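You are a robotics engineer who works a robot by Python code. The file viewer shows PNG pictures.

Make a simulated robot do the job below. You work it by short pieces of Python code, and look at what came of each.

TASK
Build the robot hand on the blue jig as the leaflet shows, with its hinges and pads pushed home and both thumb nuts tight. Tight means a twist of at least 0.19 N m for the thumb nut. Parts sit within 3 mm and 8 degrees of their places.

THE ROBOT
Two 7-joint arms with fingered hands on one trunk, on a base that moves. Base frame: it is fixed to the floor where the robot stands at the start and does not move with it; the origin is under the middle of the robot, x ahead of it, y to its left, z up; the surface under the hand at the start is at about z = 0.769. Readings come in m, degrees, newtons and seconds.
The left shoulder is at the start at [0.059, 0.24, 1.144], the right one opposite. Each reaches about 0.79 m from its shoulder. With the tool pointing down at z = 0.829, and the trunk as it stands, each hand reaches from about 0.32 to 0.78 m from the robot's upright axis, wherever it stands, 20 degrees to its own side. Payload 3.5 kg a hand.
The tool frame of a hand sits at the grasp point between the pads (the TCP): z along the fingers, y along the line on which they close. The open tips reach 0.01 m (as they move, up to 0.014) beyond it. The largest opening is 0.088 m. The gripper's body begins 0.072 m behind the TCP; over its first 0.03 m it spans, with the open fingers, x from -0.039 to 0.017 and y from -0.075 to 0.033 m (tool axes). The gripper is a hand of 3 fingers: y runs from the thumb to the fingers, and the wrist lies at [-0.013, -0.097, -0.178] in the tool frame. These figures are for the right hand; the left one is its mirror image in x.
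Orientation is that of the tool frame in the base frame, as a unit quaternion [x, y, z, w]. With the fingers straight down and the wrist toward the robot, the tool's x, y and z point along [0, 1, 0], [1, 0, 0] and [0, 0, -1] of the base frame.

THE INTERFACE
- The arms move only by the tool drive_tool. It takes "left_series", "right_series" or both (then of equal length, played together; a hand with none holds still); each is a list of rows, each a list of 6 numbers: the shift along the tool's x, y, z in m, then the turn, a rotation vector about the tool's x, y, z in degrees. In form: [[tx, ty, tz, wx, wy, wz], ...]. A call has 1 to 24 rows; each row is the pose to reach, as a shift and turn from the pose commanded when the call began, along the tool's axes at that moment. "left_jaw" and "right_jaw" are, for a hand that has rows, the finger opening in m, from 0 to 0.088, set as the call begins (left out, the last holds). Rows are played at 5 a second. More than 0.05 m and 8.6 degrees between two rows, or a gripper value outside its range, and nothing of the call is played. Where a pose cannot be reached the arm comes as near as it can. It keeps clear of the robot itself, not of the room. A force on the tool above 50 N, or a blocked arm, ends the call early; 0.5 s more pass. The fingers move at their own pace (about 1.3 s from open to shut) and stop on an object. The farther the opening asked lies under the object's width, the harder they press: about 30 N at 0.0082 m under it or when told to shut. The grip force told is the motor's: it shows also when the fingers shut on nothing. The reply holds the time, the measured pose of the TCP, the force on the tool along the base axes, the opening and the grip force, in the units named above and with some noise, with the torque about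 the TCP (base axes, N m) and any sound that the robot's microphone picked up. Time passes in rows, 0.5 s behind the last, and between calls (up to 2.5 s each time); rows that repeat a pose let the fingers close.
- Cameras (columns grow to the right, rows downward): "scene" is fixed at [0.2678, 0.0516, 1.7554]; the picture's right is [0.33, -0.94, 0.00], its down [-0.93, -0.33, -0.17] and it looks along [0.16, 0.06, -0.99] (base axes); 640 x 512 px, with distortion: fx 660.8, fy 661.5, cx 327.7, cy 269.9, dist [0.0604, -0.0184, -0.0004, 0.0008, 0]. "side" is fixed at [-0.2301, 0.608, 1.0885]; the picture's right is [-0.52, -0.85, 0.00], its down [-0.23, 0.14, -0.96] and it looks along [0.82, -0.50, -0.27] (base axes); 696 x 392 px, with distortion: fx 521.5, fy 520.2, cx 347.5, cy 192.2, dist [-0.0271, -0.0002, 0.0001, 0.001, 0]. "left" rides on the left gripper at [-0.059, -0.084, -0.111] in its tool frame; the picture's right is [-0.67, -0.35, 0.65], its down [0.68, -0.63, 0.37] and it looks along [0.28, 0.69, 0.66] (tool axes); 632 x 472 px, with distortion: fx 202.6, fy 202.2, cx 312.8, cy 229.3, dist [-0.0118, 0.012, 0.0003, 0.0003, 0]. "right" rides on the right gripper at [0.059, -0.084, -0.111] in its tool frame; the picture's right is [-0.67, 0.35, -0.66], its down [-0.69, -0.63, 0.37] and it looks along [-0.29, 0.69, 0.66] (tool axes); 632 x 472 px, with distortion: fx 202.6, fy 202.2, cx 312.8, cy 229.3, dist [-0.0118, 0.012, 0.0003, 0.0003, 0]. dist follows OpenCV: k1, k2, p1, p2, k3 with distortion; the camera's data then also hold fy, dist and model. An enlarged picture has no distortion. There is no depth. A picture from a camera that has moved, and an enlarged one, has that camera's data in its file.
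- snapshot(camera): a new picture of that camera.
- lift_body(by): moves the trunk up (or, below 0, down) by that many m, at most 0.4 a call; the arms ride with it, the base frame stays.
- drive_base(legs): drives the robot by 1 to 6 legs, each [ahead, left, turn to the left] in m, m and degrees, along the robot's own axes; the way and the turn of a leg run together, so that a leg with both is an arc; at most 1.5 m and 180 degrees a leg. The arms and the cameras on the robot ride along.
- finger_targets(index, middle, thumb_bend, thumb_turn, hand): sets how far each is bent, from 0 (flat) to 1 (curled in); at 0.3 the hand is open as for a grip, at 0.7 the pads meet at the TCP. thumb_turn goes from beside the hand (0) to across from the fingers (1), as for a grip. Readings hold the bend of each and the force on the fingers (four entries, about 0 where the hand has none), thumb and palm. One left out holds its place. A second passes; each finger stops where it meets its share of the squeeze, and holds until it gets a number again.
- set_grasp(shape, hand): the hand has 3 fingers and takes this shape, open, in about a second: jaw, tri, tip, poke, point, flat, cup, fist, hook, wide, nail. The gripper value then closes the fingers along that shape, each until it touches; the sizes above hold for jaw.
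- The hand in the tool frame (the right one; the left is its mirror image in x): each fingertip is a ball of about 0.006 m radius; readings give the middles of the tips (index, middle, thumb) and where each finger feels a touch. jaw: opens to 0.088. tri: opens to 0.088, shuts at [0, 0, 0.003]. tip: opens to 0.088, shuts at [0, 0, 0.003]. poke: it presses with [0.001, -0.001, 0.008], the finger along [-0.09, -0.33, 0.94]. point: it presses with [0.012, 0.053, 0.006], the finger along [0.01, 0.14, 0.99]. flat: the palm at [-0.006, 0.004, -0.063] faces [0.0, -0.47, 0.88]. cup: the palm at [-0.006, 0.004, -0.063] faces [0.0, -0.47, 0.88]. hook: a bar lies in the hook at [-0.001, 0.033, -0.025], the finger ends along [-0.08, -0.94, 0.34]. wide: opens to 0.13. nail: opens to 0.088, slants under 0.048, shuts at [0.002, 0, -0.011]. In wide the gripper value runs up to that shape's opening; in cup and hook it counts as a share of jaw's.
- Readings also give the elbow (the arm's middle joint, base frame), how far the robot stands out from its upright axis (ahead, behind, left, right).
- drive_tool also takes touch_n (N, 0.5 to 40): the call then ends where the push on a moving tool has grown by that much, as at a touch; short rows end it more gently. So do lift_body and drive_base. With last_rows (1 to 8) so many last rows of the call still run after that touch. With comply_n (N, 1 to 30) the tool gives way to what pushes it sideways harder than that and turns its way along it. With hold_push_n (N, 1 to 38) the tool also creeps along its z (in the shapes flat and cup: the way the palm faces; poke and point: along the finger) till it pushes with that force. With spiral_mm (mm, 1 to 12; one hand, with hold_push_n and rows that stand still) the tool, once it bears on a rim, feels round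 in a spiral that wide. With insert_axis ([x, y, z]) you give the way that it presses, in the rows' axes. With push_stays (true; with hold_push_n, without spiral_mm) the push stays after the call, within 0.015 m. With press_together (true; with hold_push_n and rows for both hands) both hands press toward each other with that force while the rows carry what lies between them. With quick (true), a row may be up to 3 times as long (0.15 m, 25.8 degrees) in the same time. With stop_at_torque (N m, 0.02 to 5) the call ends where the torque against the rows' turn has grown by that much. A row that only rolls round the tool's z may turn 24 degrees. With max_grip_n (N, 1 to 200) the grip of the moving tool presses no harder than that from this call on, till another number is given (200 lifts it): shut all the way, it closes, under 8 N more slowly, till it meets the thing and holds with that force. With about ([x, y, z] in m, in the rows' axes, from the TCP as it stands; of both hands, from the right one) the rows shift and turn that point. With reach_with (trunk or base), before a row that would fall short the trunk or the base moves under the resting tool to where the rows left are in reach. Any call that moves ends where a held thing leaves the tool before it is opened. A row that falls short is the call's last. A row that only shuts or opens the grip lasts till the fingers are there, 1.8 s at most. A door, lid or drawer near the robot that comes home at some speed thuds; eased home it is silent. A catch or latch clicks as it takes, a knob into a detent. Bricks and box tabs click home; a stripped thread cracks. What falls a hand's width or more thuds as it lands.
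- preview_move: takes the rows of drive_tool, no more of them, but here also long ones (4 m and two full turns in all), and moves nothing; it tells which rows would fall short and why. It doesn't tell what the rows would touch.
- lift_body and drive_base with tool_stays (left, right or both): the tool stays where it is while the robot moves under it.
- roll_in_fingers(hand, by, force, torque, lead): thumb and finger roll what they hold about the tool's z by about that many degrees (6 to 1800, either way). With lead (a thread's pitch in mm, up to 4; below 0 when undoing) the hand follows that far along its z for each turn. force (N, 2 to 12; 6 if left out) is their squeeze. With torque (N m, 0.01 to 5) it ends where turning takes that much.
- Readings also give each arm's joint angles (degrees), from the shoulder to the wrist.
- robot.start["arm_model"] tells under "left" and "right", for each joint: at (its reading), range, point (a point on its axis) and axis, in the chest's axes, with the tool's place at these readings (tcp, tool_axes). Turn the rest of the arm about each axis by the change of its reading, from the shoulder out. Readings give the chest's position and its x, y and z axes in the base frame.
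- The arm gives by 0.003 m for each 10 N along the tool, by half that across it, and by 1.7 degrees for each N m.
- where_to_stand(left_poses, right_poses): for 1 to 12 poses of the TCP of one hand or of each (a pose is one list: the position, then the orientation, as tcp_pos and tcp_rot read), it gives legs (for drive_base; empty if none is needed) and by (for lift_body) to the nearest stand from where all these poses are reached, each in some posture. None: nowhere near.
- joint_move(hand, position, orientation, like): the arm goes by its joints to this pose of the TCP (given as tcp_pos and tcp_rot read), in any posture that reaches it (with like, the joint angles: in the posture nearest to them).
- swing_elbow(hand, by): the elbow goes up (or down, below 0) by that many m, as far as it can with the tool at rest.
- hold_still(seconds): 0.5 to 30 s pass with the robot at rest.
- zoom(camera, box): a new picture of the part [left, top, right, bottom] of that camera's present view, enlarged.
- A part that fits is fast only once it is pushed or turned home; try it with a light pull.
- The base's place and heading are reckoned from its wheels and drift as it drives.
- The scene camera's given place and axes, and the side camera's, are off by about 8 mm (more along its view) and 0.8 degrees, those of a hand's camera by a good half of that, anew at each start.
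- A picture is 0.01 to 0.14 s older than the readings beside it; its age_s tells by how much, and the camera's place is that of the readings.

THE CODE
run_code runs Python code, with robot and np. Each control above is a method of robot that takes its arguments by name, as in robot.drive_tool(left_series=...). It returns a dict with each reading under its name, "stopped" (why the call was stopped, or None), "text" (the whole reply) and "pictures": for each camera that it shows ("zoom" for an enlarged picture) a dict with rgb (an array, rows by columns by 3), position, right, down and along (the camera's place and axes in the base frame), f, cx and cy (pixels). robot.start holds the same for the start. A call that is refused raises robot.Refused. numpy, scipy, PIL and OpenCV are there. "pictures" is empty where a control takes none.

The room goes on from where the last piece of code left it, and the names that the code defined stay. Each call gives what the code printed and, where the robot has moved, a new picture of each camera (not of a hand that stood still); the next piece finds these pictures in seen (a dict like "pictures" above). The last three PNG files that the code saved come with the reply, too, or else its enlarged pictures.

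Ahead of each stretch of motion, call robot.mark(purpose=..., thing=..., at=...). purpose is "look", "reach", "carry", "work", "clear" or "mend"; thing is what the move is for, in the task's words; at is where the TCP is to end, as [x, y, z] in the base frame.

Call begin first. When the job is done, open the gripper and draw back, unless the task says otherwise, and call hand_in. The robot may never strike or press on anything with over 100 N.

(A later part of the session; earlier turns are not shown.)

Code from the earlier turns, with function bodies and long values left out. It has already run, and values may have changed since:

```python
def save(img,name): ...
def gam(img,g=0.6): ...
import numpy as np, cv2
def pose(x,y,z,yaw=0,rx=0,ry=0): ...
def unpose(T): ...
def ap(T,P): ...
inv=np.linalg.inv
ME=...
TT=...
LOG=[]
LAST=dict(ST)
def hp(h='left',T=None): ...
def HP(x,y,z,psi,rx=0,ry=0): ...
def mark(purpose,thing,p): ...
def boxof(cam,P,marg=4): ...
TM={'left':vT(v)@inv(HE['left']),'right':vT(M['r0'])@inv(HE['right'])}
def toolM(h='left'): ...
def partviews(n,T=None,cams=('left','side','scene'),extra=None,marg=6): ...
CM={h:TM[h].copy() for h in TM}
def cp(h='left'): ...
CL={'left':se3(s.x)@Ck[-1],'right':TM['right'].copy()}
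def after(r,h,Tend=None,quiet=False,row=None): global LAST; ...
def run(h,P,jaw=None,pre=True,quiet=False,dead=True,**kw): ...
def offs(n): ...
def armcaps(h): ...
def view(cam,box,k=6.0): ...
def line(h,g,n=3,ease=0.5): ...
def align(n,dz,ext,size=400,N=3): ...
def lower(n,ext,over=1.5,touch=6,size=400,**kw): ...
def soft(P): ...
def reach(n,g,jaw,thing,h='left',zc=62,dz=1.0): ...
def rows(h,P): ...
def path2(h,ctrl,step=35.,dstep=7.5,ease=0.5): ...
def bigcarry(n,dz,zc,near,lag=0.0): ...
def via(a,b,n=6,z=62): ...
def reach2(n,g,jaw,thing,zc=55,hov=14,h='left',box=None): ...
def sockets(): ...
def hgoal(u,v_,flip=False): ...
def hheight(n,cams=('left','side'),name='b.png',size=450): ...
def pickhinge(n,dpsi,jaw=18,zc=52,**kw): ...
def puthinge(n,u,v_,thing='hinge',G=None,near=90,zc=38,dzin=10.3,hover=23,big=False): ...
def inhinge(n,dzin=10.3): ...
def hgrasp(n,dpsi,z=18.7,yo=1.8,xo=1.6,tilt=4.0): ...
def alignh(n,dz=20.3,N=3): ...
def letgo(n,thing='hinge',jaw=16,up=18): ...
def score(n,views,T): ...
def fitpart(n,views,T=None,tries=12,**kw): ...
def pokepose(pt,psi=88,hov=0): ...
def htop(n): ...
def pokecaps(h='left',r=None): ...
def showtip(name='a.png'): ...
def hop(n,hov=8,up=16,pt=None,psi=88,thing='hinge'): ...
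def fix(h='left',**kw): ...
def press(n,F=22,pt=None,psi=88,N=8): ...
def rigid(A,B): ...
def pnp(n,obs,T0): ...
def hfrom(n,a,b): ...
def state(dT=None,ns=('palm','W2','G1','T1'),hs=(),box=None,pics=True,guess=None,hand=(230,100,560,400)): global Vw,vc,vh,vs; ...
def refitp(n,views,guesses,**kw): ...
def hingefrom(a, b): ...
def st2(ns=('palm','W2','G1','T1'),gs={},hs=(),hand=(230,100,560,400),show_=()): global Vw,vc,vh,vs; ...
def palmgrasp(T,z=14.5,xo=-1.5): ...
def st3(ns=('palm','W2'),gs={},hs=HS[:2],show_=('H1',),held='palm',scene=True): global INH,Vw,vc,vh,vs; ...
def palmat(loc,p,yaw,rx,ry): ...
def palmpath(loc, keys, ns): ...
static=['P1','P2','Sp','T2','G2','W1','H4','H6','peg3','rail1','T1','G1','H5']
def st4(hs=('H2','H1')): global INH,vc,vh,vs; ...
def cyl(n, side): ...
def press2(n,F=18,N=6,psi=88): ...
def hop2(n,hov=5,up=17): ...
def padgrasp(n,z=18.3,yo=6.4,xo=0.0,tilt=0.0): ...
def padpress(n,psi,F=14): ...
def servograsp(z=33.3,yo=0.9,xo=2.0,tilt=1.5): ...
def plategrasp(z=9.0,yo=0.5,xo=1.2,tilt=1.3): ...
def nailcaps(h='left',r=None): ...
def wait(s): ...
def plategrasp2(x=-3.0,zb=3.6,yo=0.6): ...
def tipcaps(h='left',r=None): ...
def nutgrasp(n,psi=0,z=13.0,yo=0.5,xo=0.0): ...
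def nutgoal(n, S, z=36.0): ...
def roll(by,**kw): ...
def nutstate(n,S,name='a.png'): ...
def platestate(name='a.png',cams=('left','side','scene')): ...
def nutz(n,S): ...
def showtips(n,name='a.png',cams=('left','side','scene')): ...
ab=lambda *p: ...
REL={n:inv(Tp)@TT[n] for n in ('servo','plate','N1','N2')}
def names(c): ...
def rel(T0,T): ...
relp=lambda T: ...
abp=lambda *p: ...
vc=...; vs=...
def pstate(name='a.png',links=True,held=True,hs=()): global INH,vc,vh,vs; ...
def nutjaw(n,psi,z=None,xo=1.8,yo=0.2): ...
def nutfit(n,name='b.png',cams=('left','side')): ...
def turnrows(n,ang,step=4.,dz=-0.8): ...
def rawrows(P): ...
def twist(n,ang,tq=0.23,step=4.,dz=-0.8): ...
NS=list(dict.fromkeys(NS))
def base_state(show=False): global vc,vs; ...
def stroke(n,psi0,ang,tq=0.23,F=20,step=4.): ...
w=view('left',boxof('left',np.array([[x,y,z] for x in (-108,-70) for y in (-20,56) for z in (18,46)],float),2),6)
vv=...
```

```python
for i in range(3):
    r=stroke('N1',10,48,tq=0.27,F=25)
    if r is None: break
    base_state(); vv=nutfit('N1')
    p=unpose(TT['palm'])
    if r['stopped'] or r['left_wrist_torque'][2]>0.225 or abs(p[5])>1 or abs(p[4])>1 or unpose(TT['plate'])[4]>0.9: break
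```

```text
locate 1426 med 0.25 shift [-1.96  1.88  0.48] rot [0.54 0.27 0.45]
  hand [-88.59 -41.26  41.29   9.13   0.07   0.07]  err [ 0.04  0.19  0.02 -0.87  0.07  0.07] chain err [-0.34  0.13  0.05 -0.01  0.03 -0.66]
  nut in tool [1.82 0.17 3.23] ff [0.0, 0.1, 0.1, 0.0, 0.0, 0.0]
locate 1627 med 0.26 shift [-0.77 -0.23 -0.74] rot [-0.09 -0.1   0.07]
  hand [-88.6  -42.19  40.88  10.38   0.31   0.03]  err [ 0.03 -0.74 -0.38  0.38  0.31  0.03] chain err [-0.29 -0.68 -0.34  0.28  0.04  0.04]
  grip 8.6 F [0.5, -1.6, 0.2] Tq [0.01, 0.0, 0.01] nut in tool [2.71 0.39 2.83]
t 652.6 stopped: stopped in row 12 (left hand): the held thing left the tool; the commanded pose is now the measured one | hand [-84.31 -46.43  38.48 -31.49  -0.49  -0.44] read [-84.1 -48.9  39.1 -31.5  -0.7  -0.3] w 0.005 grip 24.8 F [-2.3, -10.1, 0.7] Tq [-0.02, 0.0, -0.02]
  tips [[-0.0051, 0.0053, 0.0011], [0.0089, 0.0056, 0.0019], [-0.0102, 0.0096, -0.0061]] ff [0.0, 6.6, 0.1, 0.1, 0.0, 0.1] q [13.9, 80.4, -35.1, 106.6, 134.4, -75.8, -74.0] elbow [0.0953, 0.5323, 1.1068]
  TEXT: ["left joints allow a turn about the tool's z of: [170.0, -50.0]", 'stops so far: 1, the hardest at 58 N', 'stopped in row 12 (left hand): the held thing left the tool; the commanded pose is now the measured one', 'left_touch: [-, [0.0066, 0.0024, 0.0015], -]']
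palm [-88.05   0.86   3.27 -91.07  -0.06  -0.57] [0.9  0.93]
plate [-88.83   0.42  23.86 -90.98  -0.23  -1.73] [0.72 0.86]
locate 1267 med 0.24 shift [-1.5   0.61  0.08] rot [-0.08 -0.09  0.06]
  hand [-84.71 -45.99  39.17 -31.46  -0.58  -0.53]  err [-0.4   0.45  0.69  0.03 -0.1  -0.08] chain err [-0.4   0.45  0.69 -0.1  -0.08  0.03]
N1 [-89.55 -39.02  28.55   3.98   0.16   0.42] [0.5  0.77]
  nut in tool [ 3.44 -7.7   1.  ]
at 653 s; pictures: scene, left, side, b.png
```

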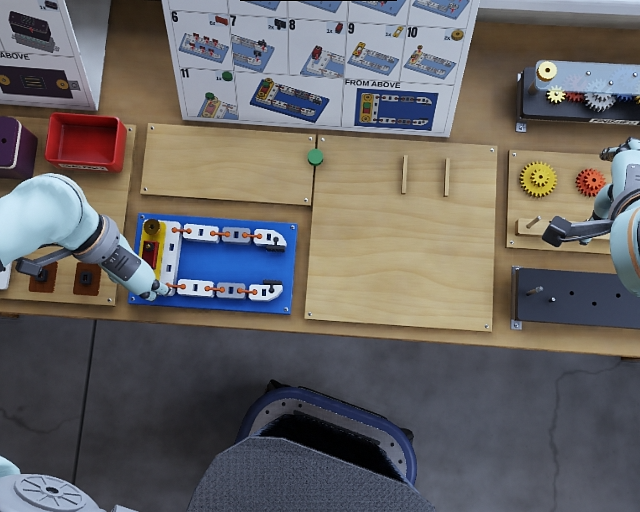

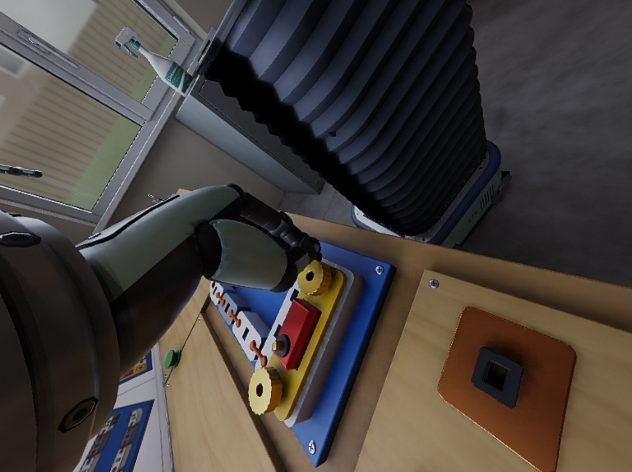

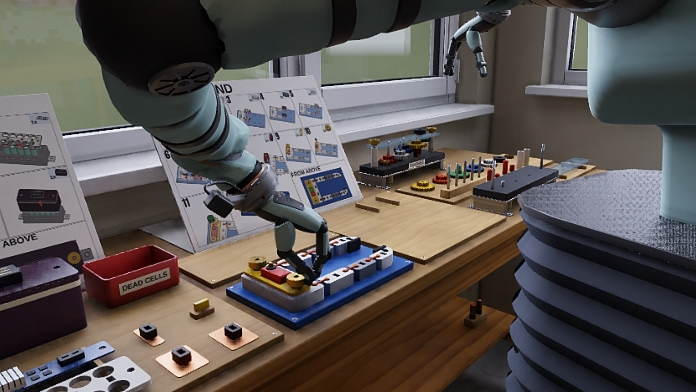

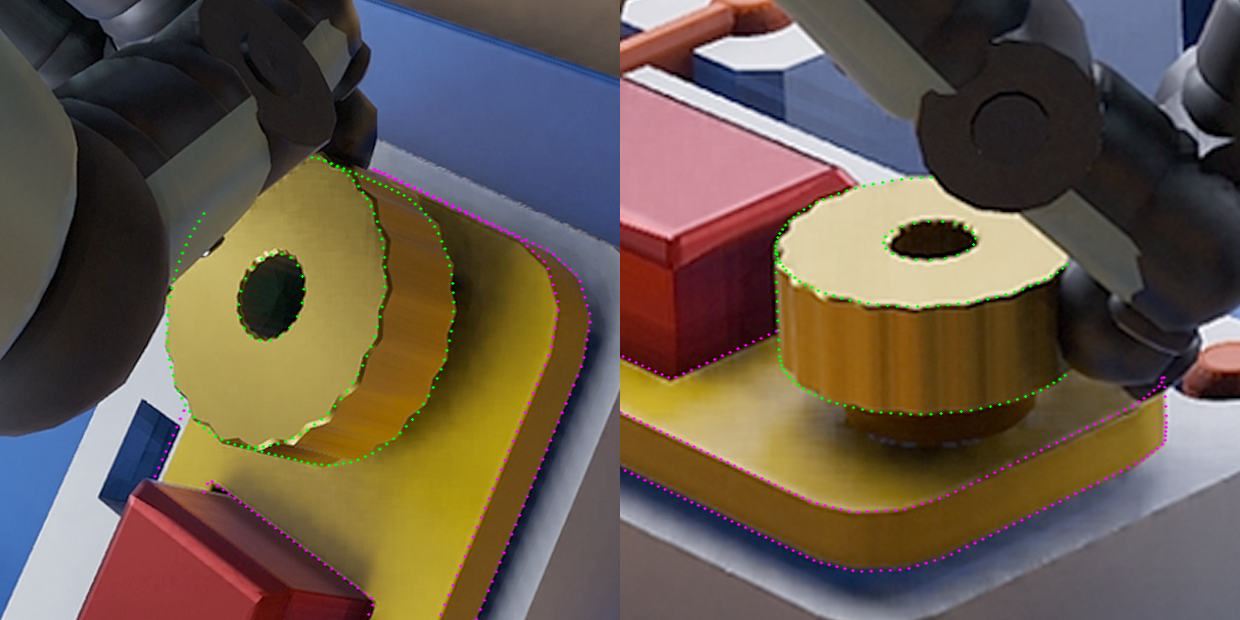

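```python
for x in LOG[-16:]:
    d=x[4]; print(d['time'],d['left_bend'],d['left_wrist_torque'][2],d['left_wrist_force'],np.array(d['left_fingertips'])[:,0]*1000,d['left_finger forces'])
c=cp('left'); Y=HP(*c)[:3,1]
mark('mend','thumb nut',np.r_[c[:3]+5.5*Y+[0,0,16],c[3:]])
r=run('left',[np.r_[c[:3]+d*Y,c[3:]] for d in (2,4,5.5)])
print(r['left_wrist_force'],r['left_finger forces'])
if max(r['left_finger forces'][:2])<1.5 and np.linalg.norm(r['left_wrist_force'][:2])<3:
    c=cp('left'); r=run('left',[c+[0,0,z,0,0,0] for z in (4,11,17)])
base_state(); vv=nutfit('N1')
```

```text
618.1 [0.4, 0.4, 0.4, 0.99] -0.02 [-1.1, 0.3, -0.3] [-5.4  9.8 -0.5] [0.1, 0.1, 0.0, 0.1, 0.0, 0.0]
619.1 [0.55, 0.54, 0.53, 1.0] 0.02 [0.0, 0.3, -0.8] [-4.4 10.3 -0.5] [0.0, 0.0, 0.0, 0.0, 0.0, 0.0]
620.6 [0.65, 0.63, 0.62, 1.0] 0.01 [0.0, -0.6, 0.4] [-5.2  8.8 -1.2] [7.7, 4.7, 0.1, 0.0, 11.6, 0.1]
623.4 [0.66, 0.64, 0.62, 1.0] 0.08 [-3.5, 1.9, 2.0] [-6.8 10.7 -1.3] [10.2, 7.5, 0.1, 0.0, 20.0, 0.1]
626.9 [0.56, 0.55, 0.56, 1.0] 0.01 [0.7, -1.3, -0.6] [-5.3  9.3  0.5] [0.0, 0.1, 0.1, 0.1, 0.0, 0.0]
628.7 [0.66, 0.64, 0.61, 1.0] 0.02 [-0.9, 0.3, -0.6] [-5.9  9.4 -0.1] [6.3, 5.7, 0.0, 0.0, 12.4, 0.0]
631.5 [0.66, 0.65, 0.61, 1.0] 0.07 [-2.3, -1.6, 0.4] [-6.8  9.4 -0.7] [11.3, 11.0, 0.1, 0.0, 19.1, 0.0]
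634.3 [0.56, 0.55, 0.55, 1.0] 0.03 [0.0, 0.3, 0.4] [-5.3  9.2  0.3] [0.1, 0.1, 0.1, 0.1, 0.1, 0.0]
635.3 [0.63, 0.62, 0.61, 1.0] -0.01 [-0.2, -1.0, 0.1] [-4.9  9.5 -0.6] [1.0, 0.7, 0.1, 0.1, 0.8, 0.0]
638.1 [0.65, 0.64, 0.62, 1.0] 0.14 [0.5, -0.9, 1.1] [-4.9  9.  -2.3] [10.4, 11.4, 0.0, 0.0, 20.7, 0.1]
640.9 [0.55, 0.55, 0.55, 1.0] -0.03 [-0.8, -0.4, -0.4] [-5.3 10.  -0.4] [0.0, 0.0, 0.0, 0.0, 0.1, 0.0]
642.0 [0.64, 0.64, 0.61, 1.0] 0.02 [-0.2, -0.2, -0.3] [-5.1 10.1  0.3] [3.3, 1.9, 0.0, 0.0, 4.9, 0.1]
645.2 [0.64, 0.64, 0.62, 1.0] 0.16 [-4.4, 1.0, 2.5] [-5.1 10.1 -1.1] [11.6, 8.3, 0.1, 0.0, 20.6, 0.0]
648.4 [0.56, 0.55, 0.54, 1.0] 0.0 [-0.1, -0.2, -1.3] [-5.6  9.7 -1. ] [0.0, 0.1, 0.1, 0.0, 0.0, 0.0]
649.4 [0.63, 0.63, 0.6, 1.0] 0.01 [0.5, -1.6, 0.2] [-4.6  9.5 -0.7] [1.1, 1.0, 0.0, 0.0, 0.6, 0.0]
652.6 [0.71, 0.71, 0.75, 0.98] -0.02 [-2.3, -10.1, 0.7] [ -5.1   8.9 -10.2] [0.0, 6.6, 0.1, 0.1, 0.0, 0.1]
t 653.8 stopped: None | hand [-80.02 -48.86  39.24 -31.46  -0.58  -0.53] read [-77.8 -52.2  40.4 -31.4  -0.6  -0.3] w 0.0008 grip 25.4 F [0.2, -10.1, -1.9] Tq [-0.01, 0.0, 0.01]
  tips [[-0.0038, 0.0, 0.0006], [0.0058, 0.0002, 0.0022], [-0.0101, 0.0087, -0.0051]] ff [0.0, 7.8, 0.0, 0.0, 0.0, 0.0] q [14.0, 80.3, -35.3, 107.6, 133.5, -75.2, -73.2] elbow [0.0976, 0.5303, 1.1081]
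  TEXT: ["left joints allow a turn about the tool's z of: [170.0, -50.0]", 'stops so far: 1, the hardest at 58 N', 'left_touch: [-, [0.0049, -0.0037, 0.0021], -]']
[0.2, -10.1, -1.9] [0.0, 7.8, 0.0, 0.0, 0.0, 0.0]
palm [-88.03   0.84   3.31 -91.04  -0.01  -0.91] [0.9  0.93]
plate [-88.82   0.4   24.05 -90.93  -0.2   -2.69] [0.71 0.87]
locate 1412 med 0.21 shift [-2.04  1.47 -0.21] rot [ 0.04 -0.07  0.07]
  hand [-80.23 -47.7   39.58 -31.41  -0.56  -0.47]  err [-0.21  1.16  0.33  0.05  0.03  0.06] chain err [-0.31  1.27  0.51  0.    0.04  0.06]
N1 [-89.36 -39.18  28.57   2.82  -0.01  -0.75] [0.52 0.79]
  nut in tool [  2.45 -12.36   1.35]
at 654 s; pictures: scene, left, side, b.png
```

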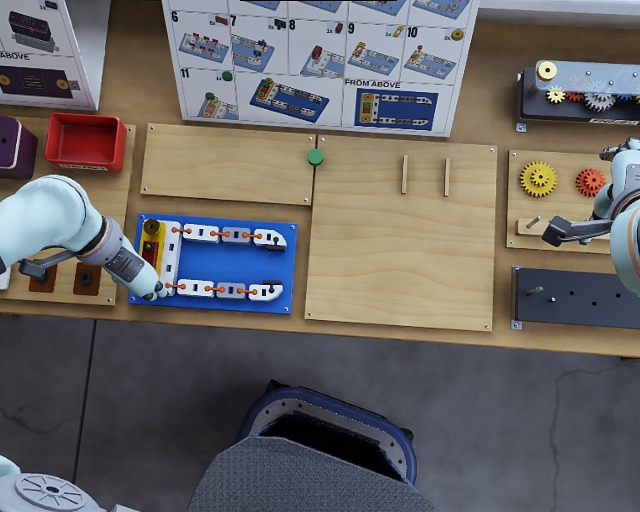

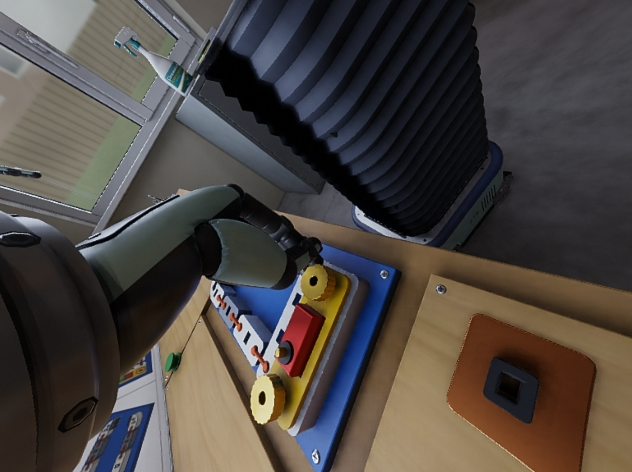

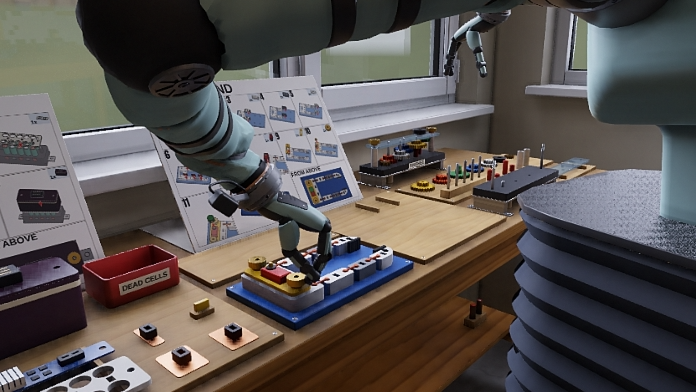

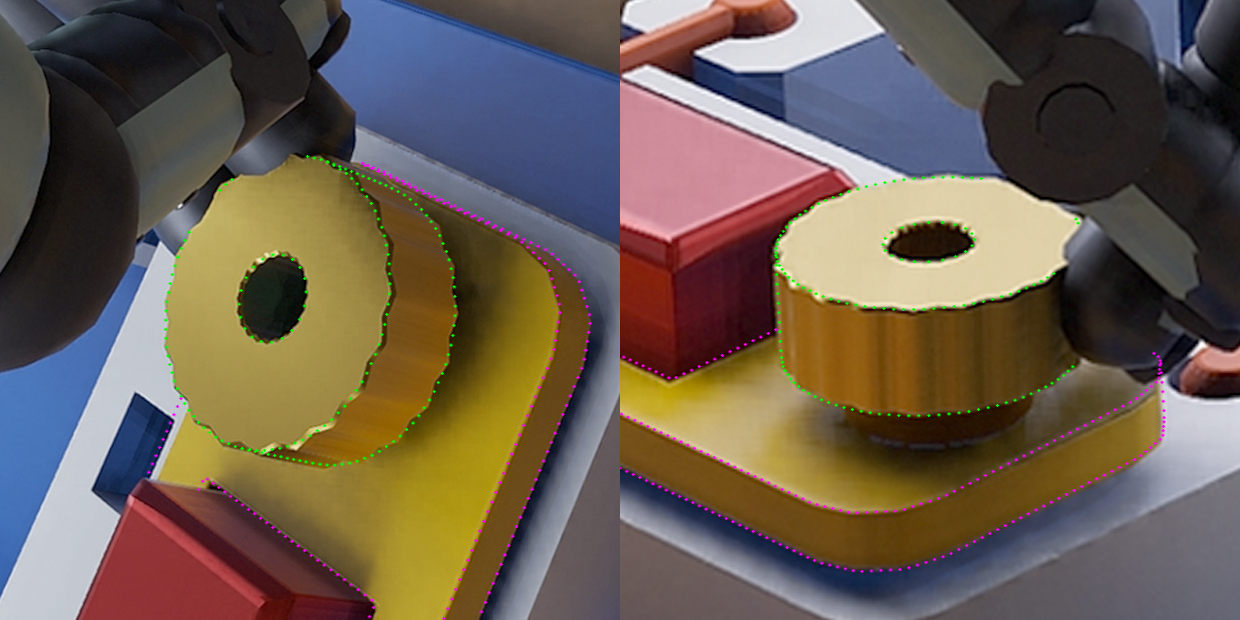

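```python
r=robot.finger_targets(index=0.62,middle=0.62,hand='left'); after(r,'left',None,row=[0]*6); print(r['left_bend'])
base_state()
tp=ap(toolM(),np.array(LAST['left_fingertips'])*1000); print(tp.round(1), np.linalg.norm(tp[:,:2]-TT['N1'][:2,3],axis=1).round(1))
if max(r['left_finger forces'][:2])<1.5 and r['left_finger forces'][4]<1.5 and np.linalg.norm(r['left_wrist_force'][:2])<3:
    c=cp('left'); g=nutjaw('N1',-25,z=58,xo=-2.2)
    r=run('left',[c+[0,0,4,0,0,0],c+[0,0,12,0,0,0],np.r_[(c[:2]+g[:2])/2,56.5,-28,0,0],g])
    base_state()
vv=nutfit('N1')
```

```text
t 655.8 stopped: None | hand [-84.   -45.26  39.18 -31.18  -0.4   -0.41] read [-81.6 -49.7  40.  -31.2  -0.5  -0.3] w 0.0 grip 0.1 F [-0.4, 0.5, 0.4] Tq [-0.02, -0.02, 0.02]
  tips [[-0.0038, 0.0139, 0.0026], [0.0085, 0.0144, 0.0028], [-0.0098, 0.0162, -0.0089]] ff [0.1, 0.0, 0.0, 0.0, 0.0, 0.0] q [14.1, 80.4, -35.2, 107.4, 133.5, -75.2, -73.0] elbow [0.0968, 0.5292, 1.1114]
  TEXT: ['stops so far: 1, the hardest at 58 N', 'left_mean force: [0.03, -1.37, -0.08]']
[0.64, 0.62, 0.87, 0.99]
palm [-88.06   0.68   3.25 -90.84   0.05   0.01] [0.87 0.91]
plate [-88.72   0.23  23.67 -90.74  -0.12  -0.74] [0.72 0.83]
locate 1334 med 0.28 shift [-1.18  0.14 -0.56] rot [ 0.01 -0.05  0.02]
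  hand [-82.99 -46.75  38.76 -31.2   -0.5   -0.35]  err [ 1.02 -1.49 -0.42 -0.02 -0.1   0.06] chain err [ 1.02 -1.49 -0.42 -0.1   0.06 -0.02]
[[-73.  -57.2  36.3]
 [-66.2 -47.   36.1]
 [-74.3 -63.4  47.9]] [23.6 23.5 27.9]
t 656.8 stopped: None | hand [-87.82 -37.4   58.   -25.     0.     0.  ] read [-88.  -39.1  59.  -24.9  -0.2  -0.2] w 0.0 grip 0.1 F [-0.3, 0.1, -0.8] Tq [-0.01, 0.0, 0.01]
  tips [[-0.0038, 0.0139, 0.0026], [0.0085, 0.0144, 0.0028], [-0.0098, 0.0162, -0.0089]] ff [0.0, 0.0, 0.0, 0.1, 0.1, 0.0] q [12.1, 84.1, -32.4, 108.8, 135.5, -71.1, -70.9] elbow [0.0929, 0.5392, 1.1298]
  TEXT: ["left joints allow a turn about the tool's z of: [180.0, -50.0]", 'stops so far: 1, the hardest at 58 N']
palm [-88.06   0.69   3.25 -90.85   0.05   0.03] [0.89 0.92]
plate [-88.7    0.24  23.65 -90.72  -0.09  -0.72] [0.72 0.83]
locate 1418 med 0.26 shift [-0.6   1.14 -0.32] rot [0.68 0.3  0.67]
  hand [-87.31 -38.33  58.43 -25.89  -0.18  -0.34]  err [ 0.51 -0.94  0.43 -0.89 -0.18 -0.34] chain err [ 0.76 -1.31  0.32 -0.2  -0.33 -0.9 ]
N1 [-88.86 -39.55  28.5    2.25  -0.29  -0.29] [0.53 0.71]
  nut in tool [-1.75 -1.06 20.42]
at 657 s; pictures: scene, left, side, b.png
```

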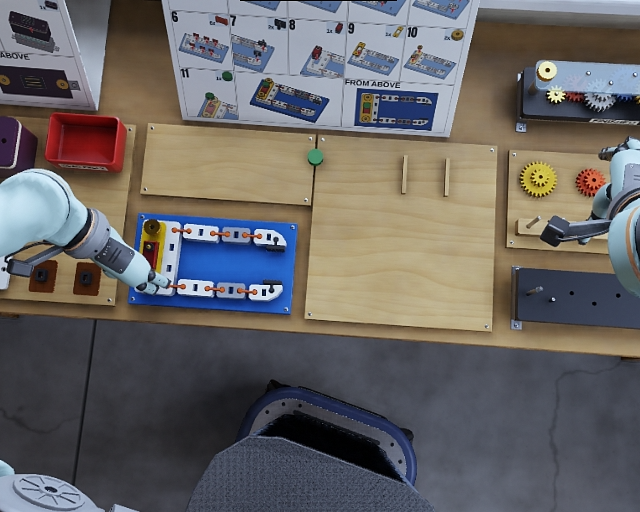

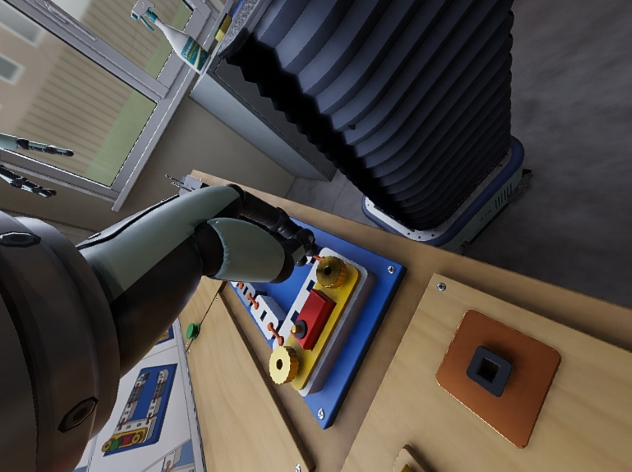

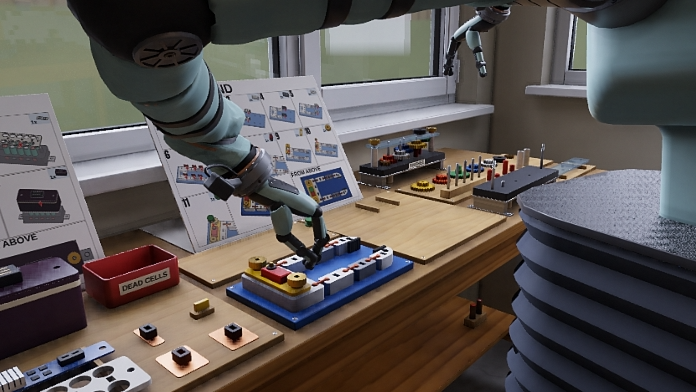

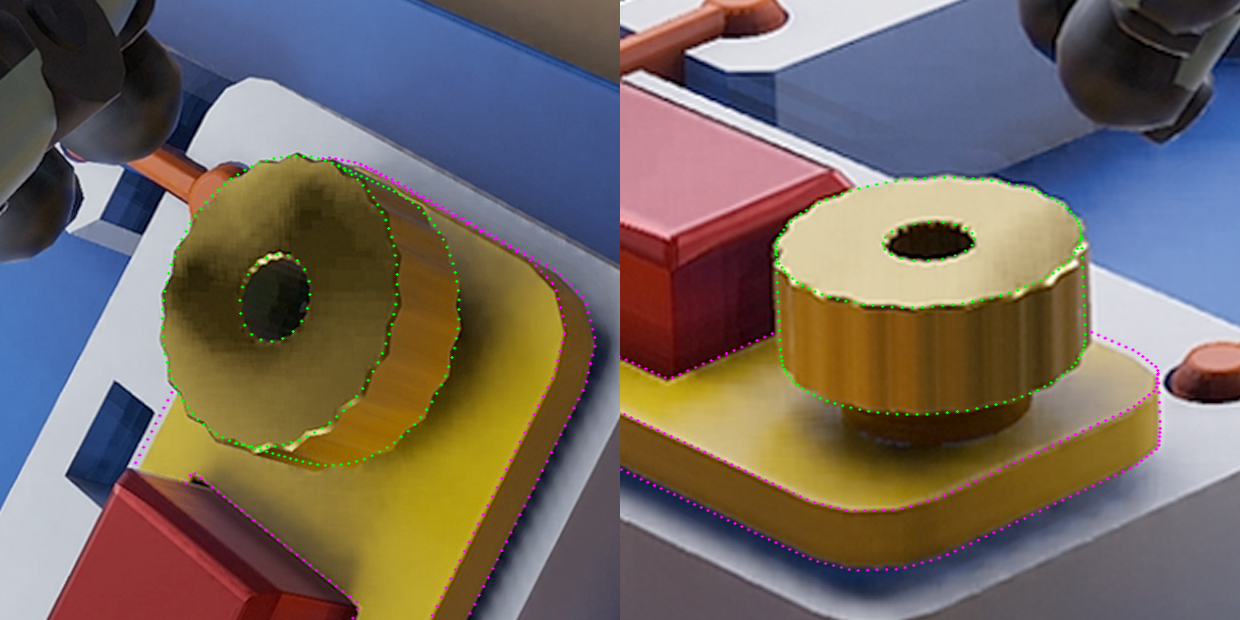

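```python
TT['N1']=pose(-88.8,-39.5,28.5,0)
g=nutjaw('N1',4,z=40.3,xo=-2.5,yo=-0.3); c=cp('left')
mark('reach','thumb nut',g)
P=[np.r_[(c[:2]+g[:2])/2,58,c[3]+4,0,0],np.r_[g[:2],58,c[3]+11,0,0],np.r_[g[:2],57.5,c[3]+18.5,0,0],np.r_[g[:2],55.5,0,0,0],np.r_[g[:2],50,3,0,0],np.r_[g[:2],44.5,4,0,0],np.r_[g[:2],41.3,4,0,0],g]
r=run('left',P,jaw=36,max_grip_n=25); fix(ns=NS+['palm','plate','servo'])
vv=nutfit('N1')
print(r['left_bend'])
```

```text
t 658.8 stopped: None | hand [-88.68 -36.99  40.3    4.     0.     0.  ] read [-88.6 -39.4  39.7   4.9   0.4   0.1] w 0.0345 grip 0.0 F [0.8, 0.2, 1.2] Tq [0.02, -0.01, 0.02]
  tips [[-0.0052, 0.0235, 0.0036], [0.0088, 0.0236, 0.0031], [0.0002, -0.0244, 0.0011]] ff [0.1, 0.0, 0.0, 0.0, 0.0, 0.0] q [0.4, 88.2, -30.1, 114.9, 122.0, -40.6, -57.1] elbow [0.0643, 0.5415, 1.145]
  TEXT: ["left joints allow a turn about the tool's z of: [210.0, -20.0]", 'stops so far: 1, the hardest at 58 N']
locate 1450 med 0.26 shift [-0.84 -1.04 -0.4 ] rot [ 0.03 -0.13  0.09]
  hand [-89.04 -38.03  39.74   4.8    0.48  -0.06]  err [-0.36 -1.04 -0.56  0.8   0.48 -0.06] chain err [-0.18 -1.37 -0.51  0.43 -0.12  0.64]
N1 [-88.9  -39.79  28.61  -0.09  -0.16  -0.13] [0.54 0.68]
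  nut in tool [-1.75 -0.04  1.62]
[0.53, 0.54, 0.55, 1.0]
at 659 s; pictures: scene, left, side, b.png
```

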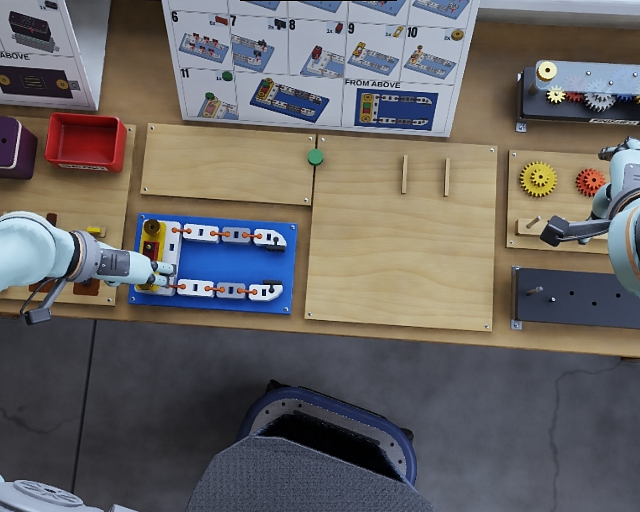

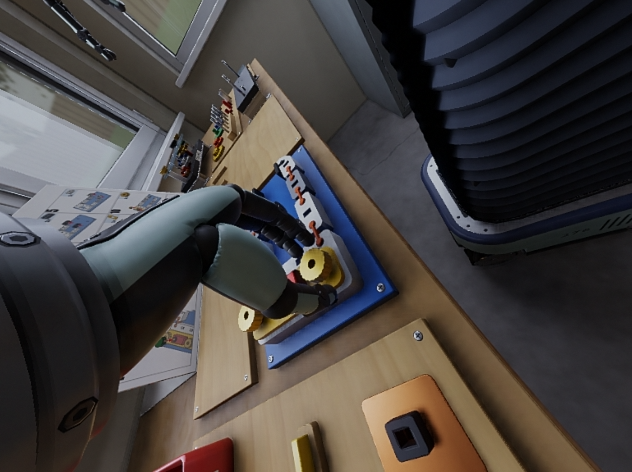

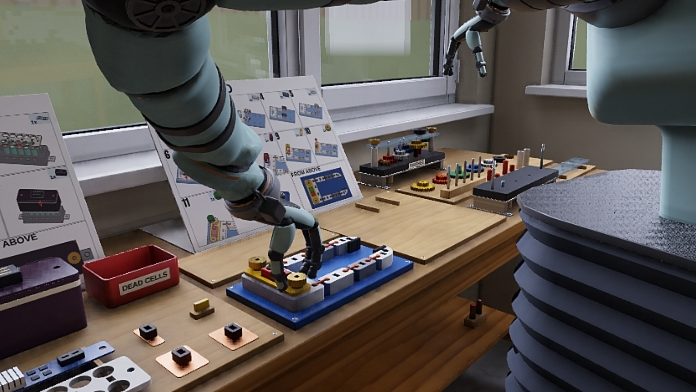

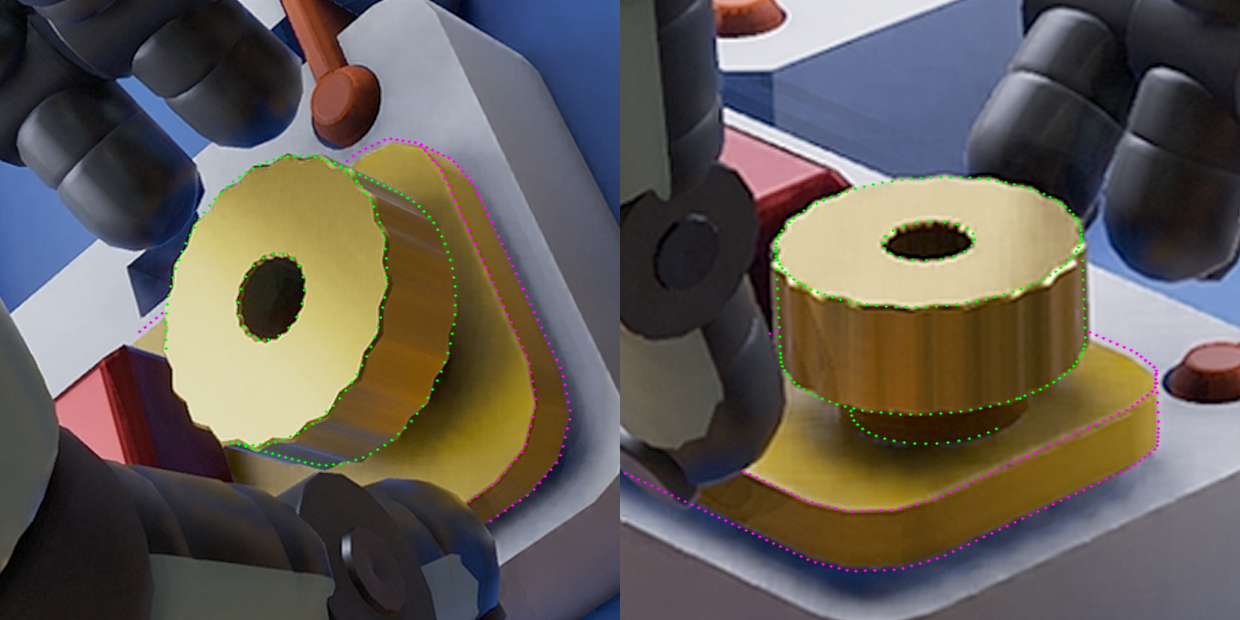

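```python
mark('work','thumb nut',cp('left'))
r=robot.finger_targets(index=0.7,thumb_bend=0.7,hand='left'); after(r,'left',TM['left'].copy(),row=[0]*6); print(r['left_bend'])
base_state(); vv=nutfit('N1')
```

```text
t 660.0 stopped: None | hand [-89.04 -38.03  39.74   4.8    0.48  -0.06] read [-90.4 -39.6  40.9   4.9   0.4   0.2] w 0.0142 grip 12.4 F [-3.9, 6.4, 4.7] Tq [-0.02, 0.07, 0.09]
  tips [[-0.0057, 0.0174, 0.0061], [0.0088, 0.0236, 0.0031], [0.0005, -0.0116, 0.0035]] ff [8.5, 0.0, 0.0, 0.0, 15.7, 0.0] q [0.4, 88.4, -29.9, 114.9, 122.1, -40.6, -57.0] elbow [0.0662, 0.5423, 1.1451]
  TEXT: ['stops so far: 1, the hardest at 58 N', 'left_mean force: [-1.7, 3.41, 1.74]', 'left_touch: [[-0.0058, 0.0143, 0.006], -, [-0.0007, -0.0084, 0.0037]]']
[0.56, 0.54, 0.71, 1.0]
palm [-88.06  -0.04   3.43 -89.11   0.04   0.64] [0.9  0.93]
plate [-88.22  -0.35  24.2  -88.97  -0.04  -1.36] [0.69 0.87]
locate 1578 med 0.22 shift [-2.42 -0.56 -0.2 ] rot [ 0.09 -0.03  0.01]
  hand [-91.59 -38.17  40.04   4.77   0.38   0.03]  err [-2.55 -0.14  0.3  -0.03 -0.1   0.09] chain err [-2.66 -1.09 -0.07  0.2   0.01  0.41]
N1 [-87.29 -40.35  28.75   0.28  -0.17   0.54] [0.5  0.61]
  nut in tool [-2.53  4.19  1.77]
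at 660 s; pictures: scene, left, side, b.png
```

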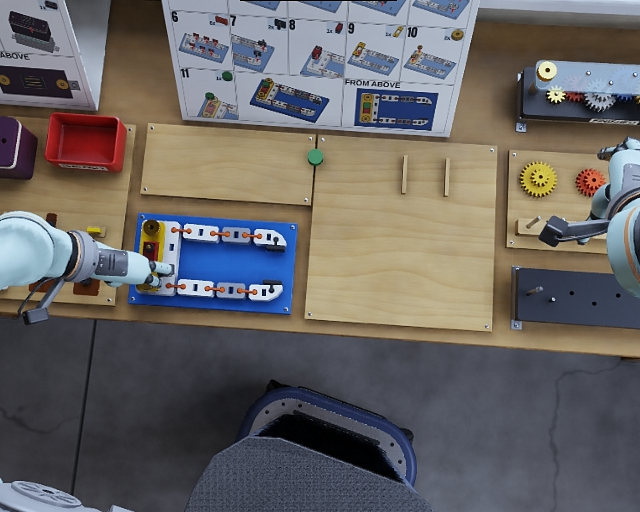

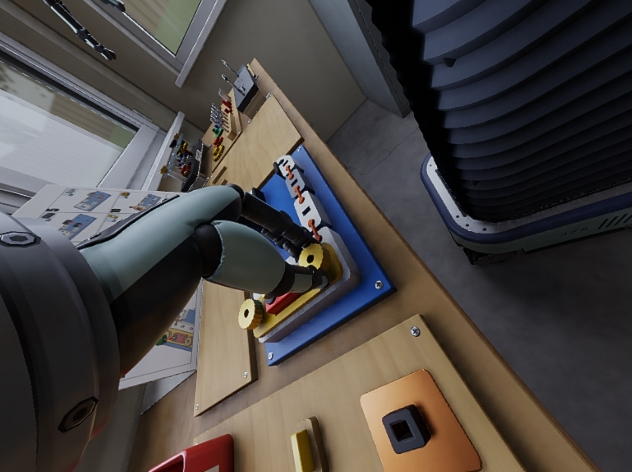

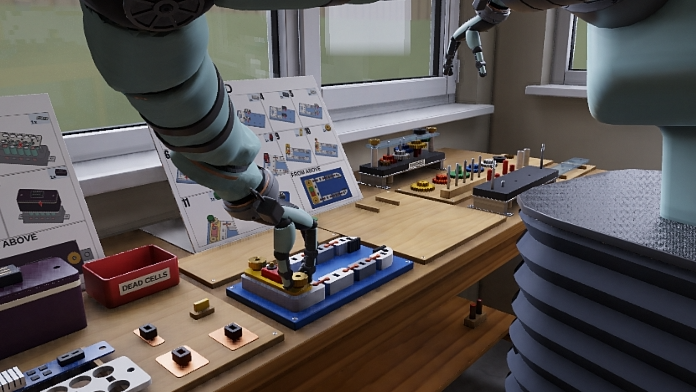

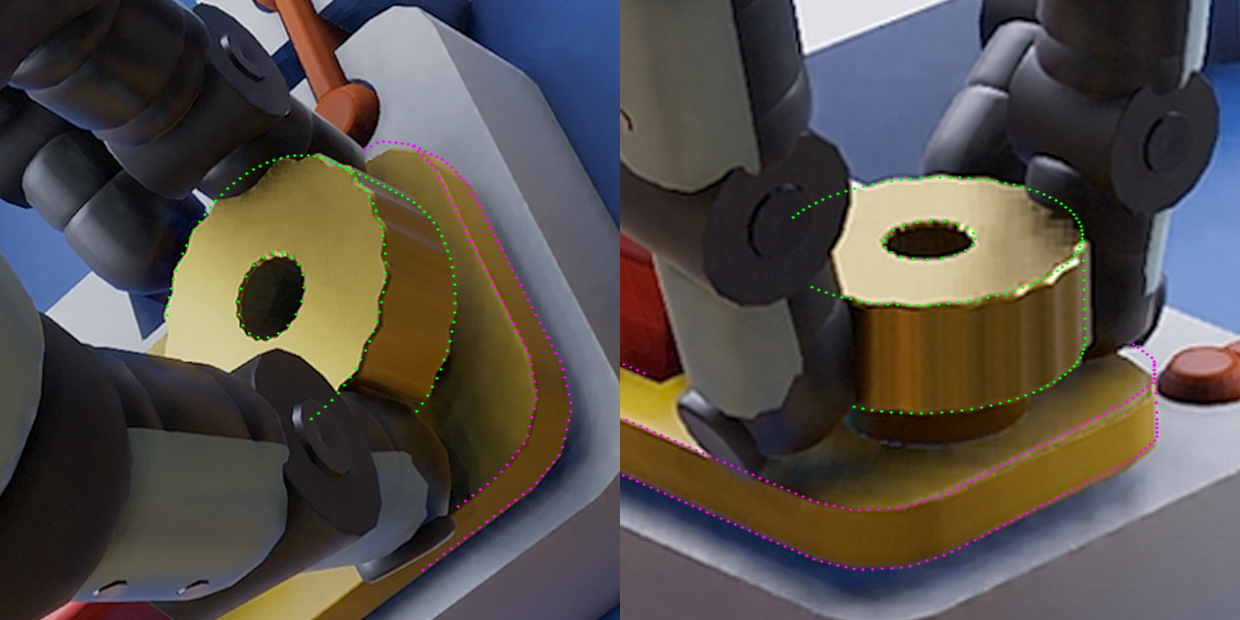

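```python
print([(x[4]['left_shape'],x[4]['left_bend'],x[4]['left_fingertips'][2]) for x in LOG if x[4].get('left_shape')=='poke'][:2])
TT['N1']=pose(-88.0,-40.1,28.55,0)
g=nutjaw('N1',6,z=40.4,xo=0.8,yo=0.2); c=cp('left')
CM['left']=HP(*np.r_[-89.0,-38.0,39.9,c[3:]]); CL['left']=CM['left'].copy(); c=cp('left')
mark('work','thumb nut',g)
r=run('left',[c,c,(c+g)/2,g],jaw=32,dead=True); base_state(); vv=nutfit('N1')
```

```text
[('poke', [0.68, 0.91, 1.0, 0.93], [-0.0102, 0.0024, -0.0324]), ('poke', [0.71, 0.93, 1.0, 1.0], [-0.0048, -0.0032, -0.0338])]
t 663.0 stopped: None | hand [-88.12 -40.92  40.4    6.     0.     0.  ] read [-87.1 -42.1  40.2   5.8  -0.1  -0.1] w 0.0338 grip 0.0 F [0.1, -0.1, -0.2] Tq [0.0, -0.02, -0.03]
  tips [[-0.0053, 0.0215, 0.0034], [0.0087, 0.0219, 0.0032], [0.0, -0.0232, 0.002]] ff [0.1, 0.0, 0.0, 0.0, 0.1, 0.0] q [0.2, 88.5, -30.3, 115.5, 121.3, -39.6, -55.8] elbow [0.0636, 0.5428, 1.1452]
  TEXT: ["left joints allow a turn about the tool's z of: [220.0, -20.0]", 'stops so far: 1, the hardest at 58 N']
palm [-87.86   0.25   3.26 -89.71   0.05   0.03] [0.88 0.92]
plate [-88.32  -0.09  23.91 -89.55  -0.14  -1.61] [0.7 0.8]
locate 1449 med 0.22 shift [-1.1   0.28 -0.81] rot [-0.03  0.06  0.06]
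  hand [-87.68 -40.44  39.55   5.72  -0.14  -0.04]  err [ 0.44  0.48 -0.85 -0.28 -0.14 -0.04] chain err [ 0.44  0.48 -0.85 -0.14 -0.04 -0.28]
N1 [-87.71 -40.03  28.46   0.28  -0.04  -0.08] [0.53 0.68]
  nut in tool [ 0.42 -0.01  1.59]
at 663 s; pictures: scene, left, side, b.png
```

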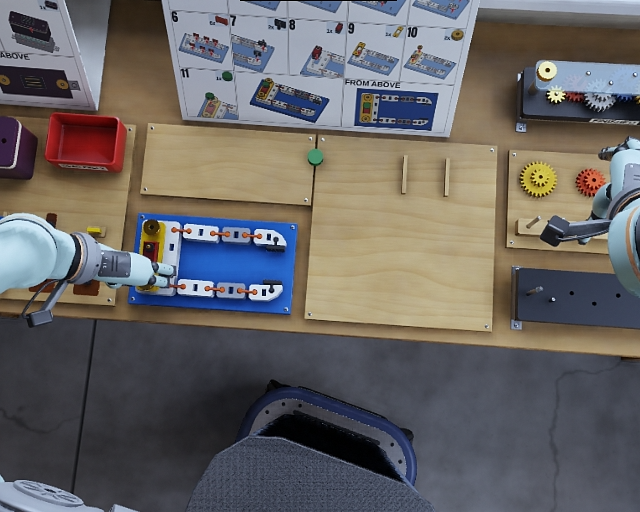

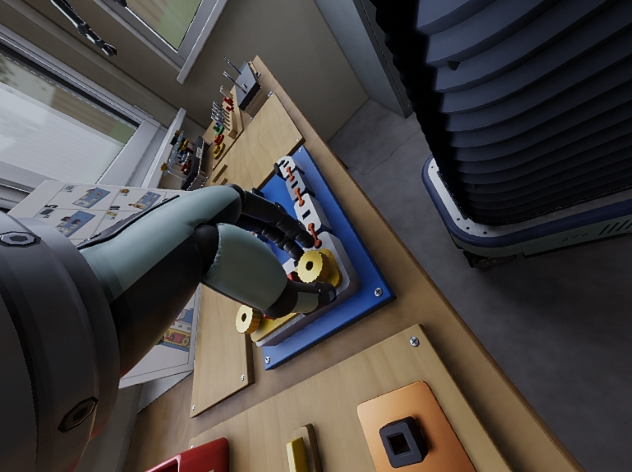

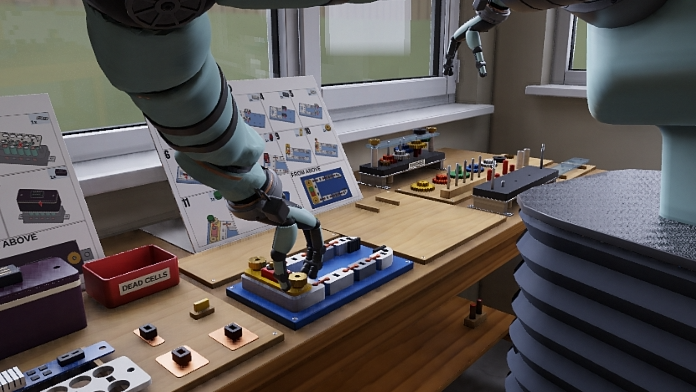

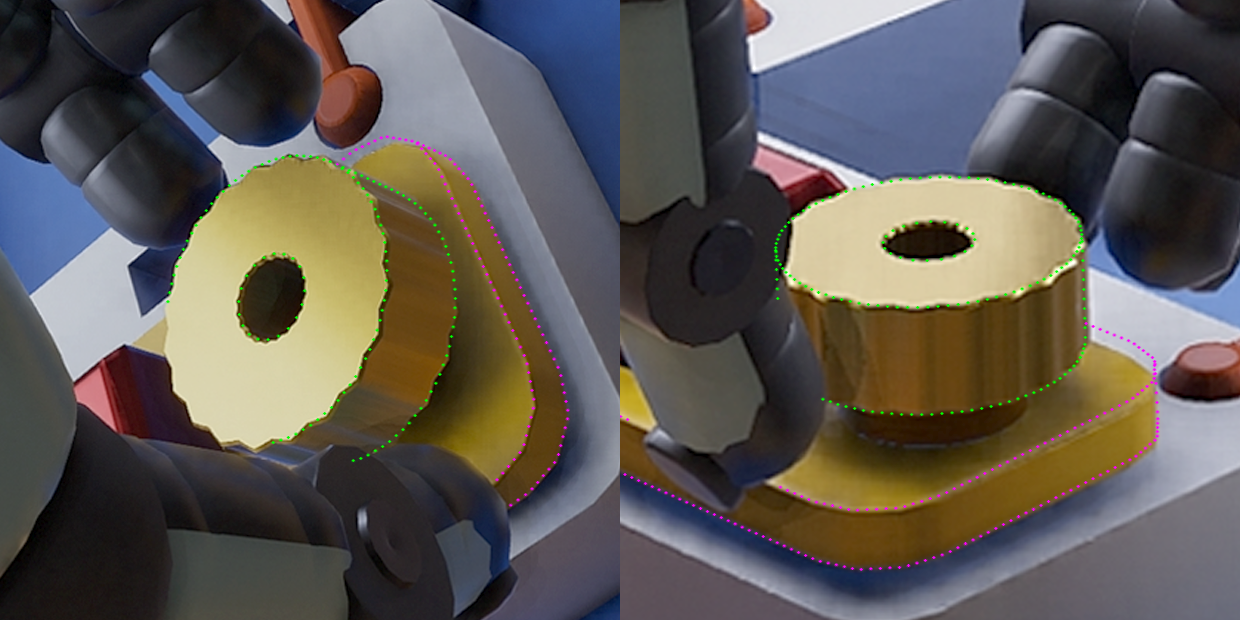

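```python
g=nutjaw('N1',6,z=40.3,xo=0.7,yo=0.2)
r=run('left',[g]*6,jaw=4,max_grip_n=20); fix(ns=NS+['palm','servo'])
print('  nut in tool',ap(inv(toolM()),ap(TT['N1'],[0,0,9.5])).round(2))
r=twist('N1',15,tq=0.24,step=3.,dz=-0.6)
fix(ns=NS+['palm','servo']); vv=nutfit('N1')
```

```text
t 664.6 stopped: None | hand [-87.84 -40.75  40.3    6.     0.     0.  ] read [-87.3 -42.9  40.4   6.2  -0.2   0. ] w 0.0148 grip 19.9 F [0.3, 0.0, 0.7] Tq [-0.01, 0.0, -0.01]
  tips [[-0.0045, 0.013, 0.0028], [0.0092, 0.0115, 0.0035], [0.0005, -0.0151, 0.0017]] ff [11.9, 6.5, 0.1, 0.0, 17.7, 0.0] q [0.0, 88.7, -30.2, 115.6, 121.4, -39.3, -55.6] elbow [0.0645, 0.5428, 1.147]
  TEXT: ["left joints allow a turn about the tool's z of: [220.0, -10.0]", 'stops so far: 1, the hardest at 58 N', 'left_mean force: [0.24, -0.01, 0.21]', 'left_touch: [[-0.0048, 0.0099, 0.0026], [0.0077, 0.0084, 0.0034], [-0.0009, -0.0119, 0.0012]]']
locate 1395 med 0.41 shift [-1.74 -0.33 -1.47] rot [ 0.1  -0.29  0.19]
  hand [-88.19 -40.44  39.46   6.05   0.06  -0.28]  err [-0.35  0.31 -0.84  0.05  0.06 -0.28] chain err [-0.13  0.55 -1.27 -0.01 -0.3  -0.09]
  nut in tool [0.37 0.5  1.5 ]
t 666.0 stopped: None | hand [-88.17 -40.4   39.11  -8.96  -0.01  -0.2 ] read [-87.6 -42.5  40.5  -8.5  -0.4  -0. ] w 0.0141 grip 20.2 F [3.8, 0.8, 0.7] Tq [0.01, -0.02, 0.12]
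  tips [[-0.0045, 0.013, 0.0028], [0.0104, 0.009, 0.0027], [-0.0025, -0.0153, 0.0023]] ff [13.7, 5.5, 0.0, 0.0, 18.3, 0.0] q [4.8, 85.1, -30.5, 111.4, 128.4, -54.9, -64.6] elbow [0.0725, 0.5412, 1.1322]
  TEXT: ["left joints allow a turn about the tool's z of: [200.0, -30.0]", 'stops so far: 1, the hardest at 58 N', 'left_touch: [[-0.0051, 0.0106, 0.003], [0.0068, 0.0073, 0.0029], [-0.0029, -0.0115, 0.002]]']
locate 924 med 0.44 shift [-1.    2.73  1.54] rot [ 0.17  0.57 -0.25]
  hand [-88.21 -38.87  40.8   -8.69  -0.94   0.18]  err [-0.04  1.53  1.69  0.27 -0.93  0.38] chain err [-0.04  1.89  0.9  -0.95  0.21  0.19]
N1 [-86.84 -39.72  27.68  -0.95  -0.59  -0.63] [0.55 0.73]
  nut in tool [-0.49  1.37  3.63]
at 666 s; pictures: scene, left, side, b.png
```

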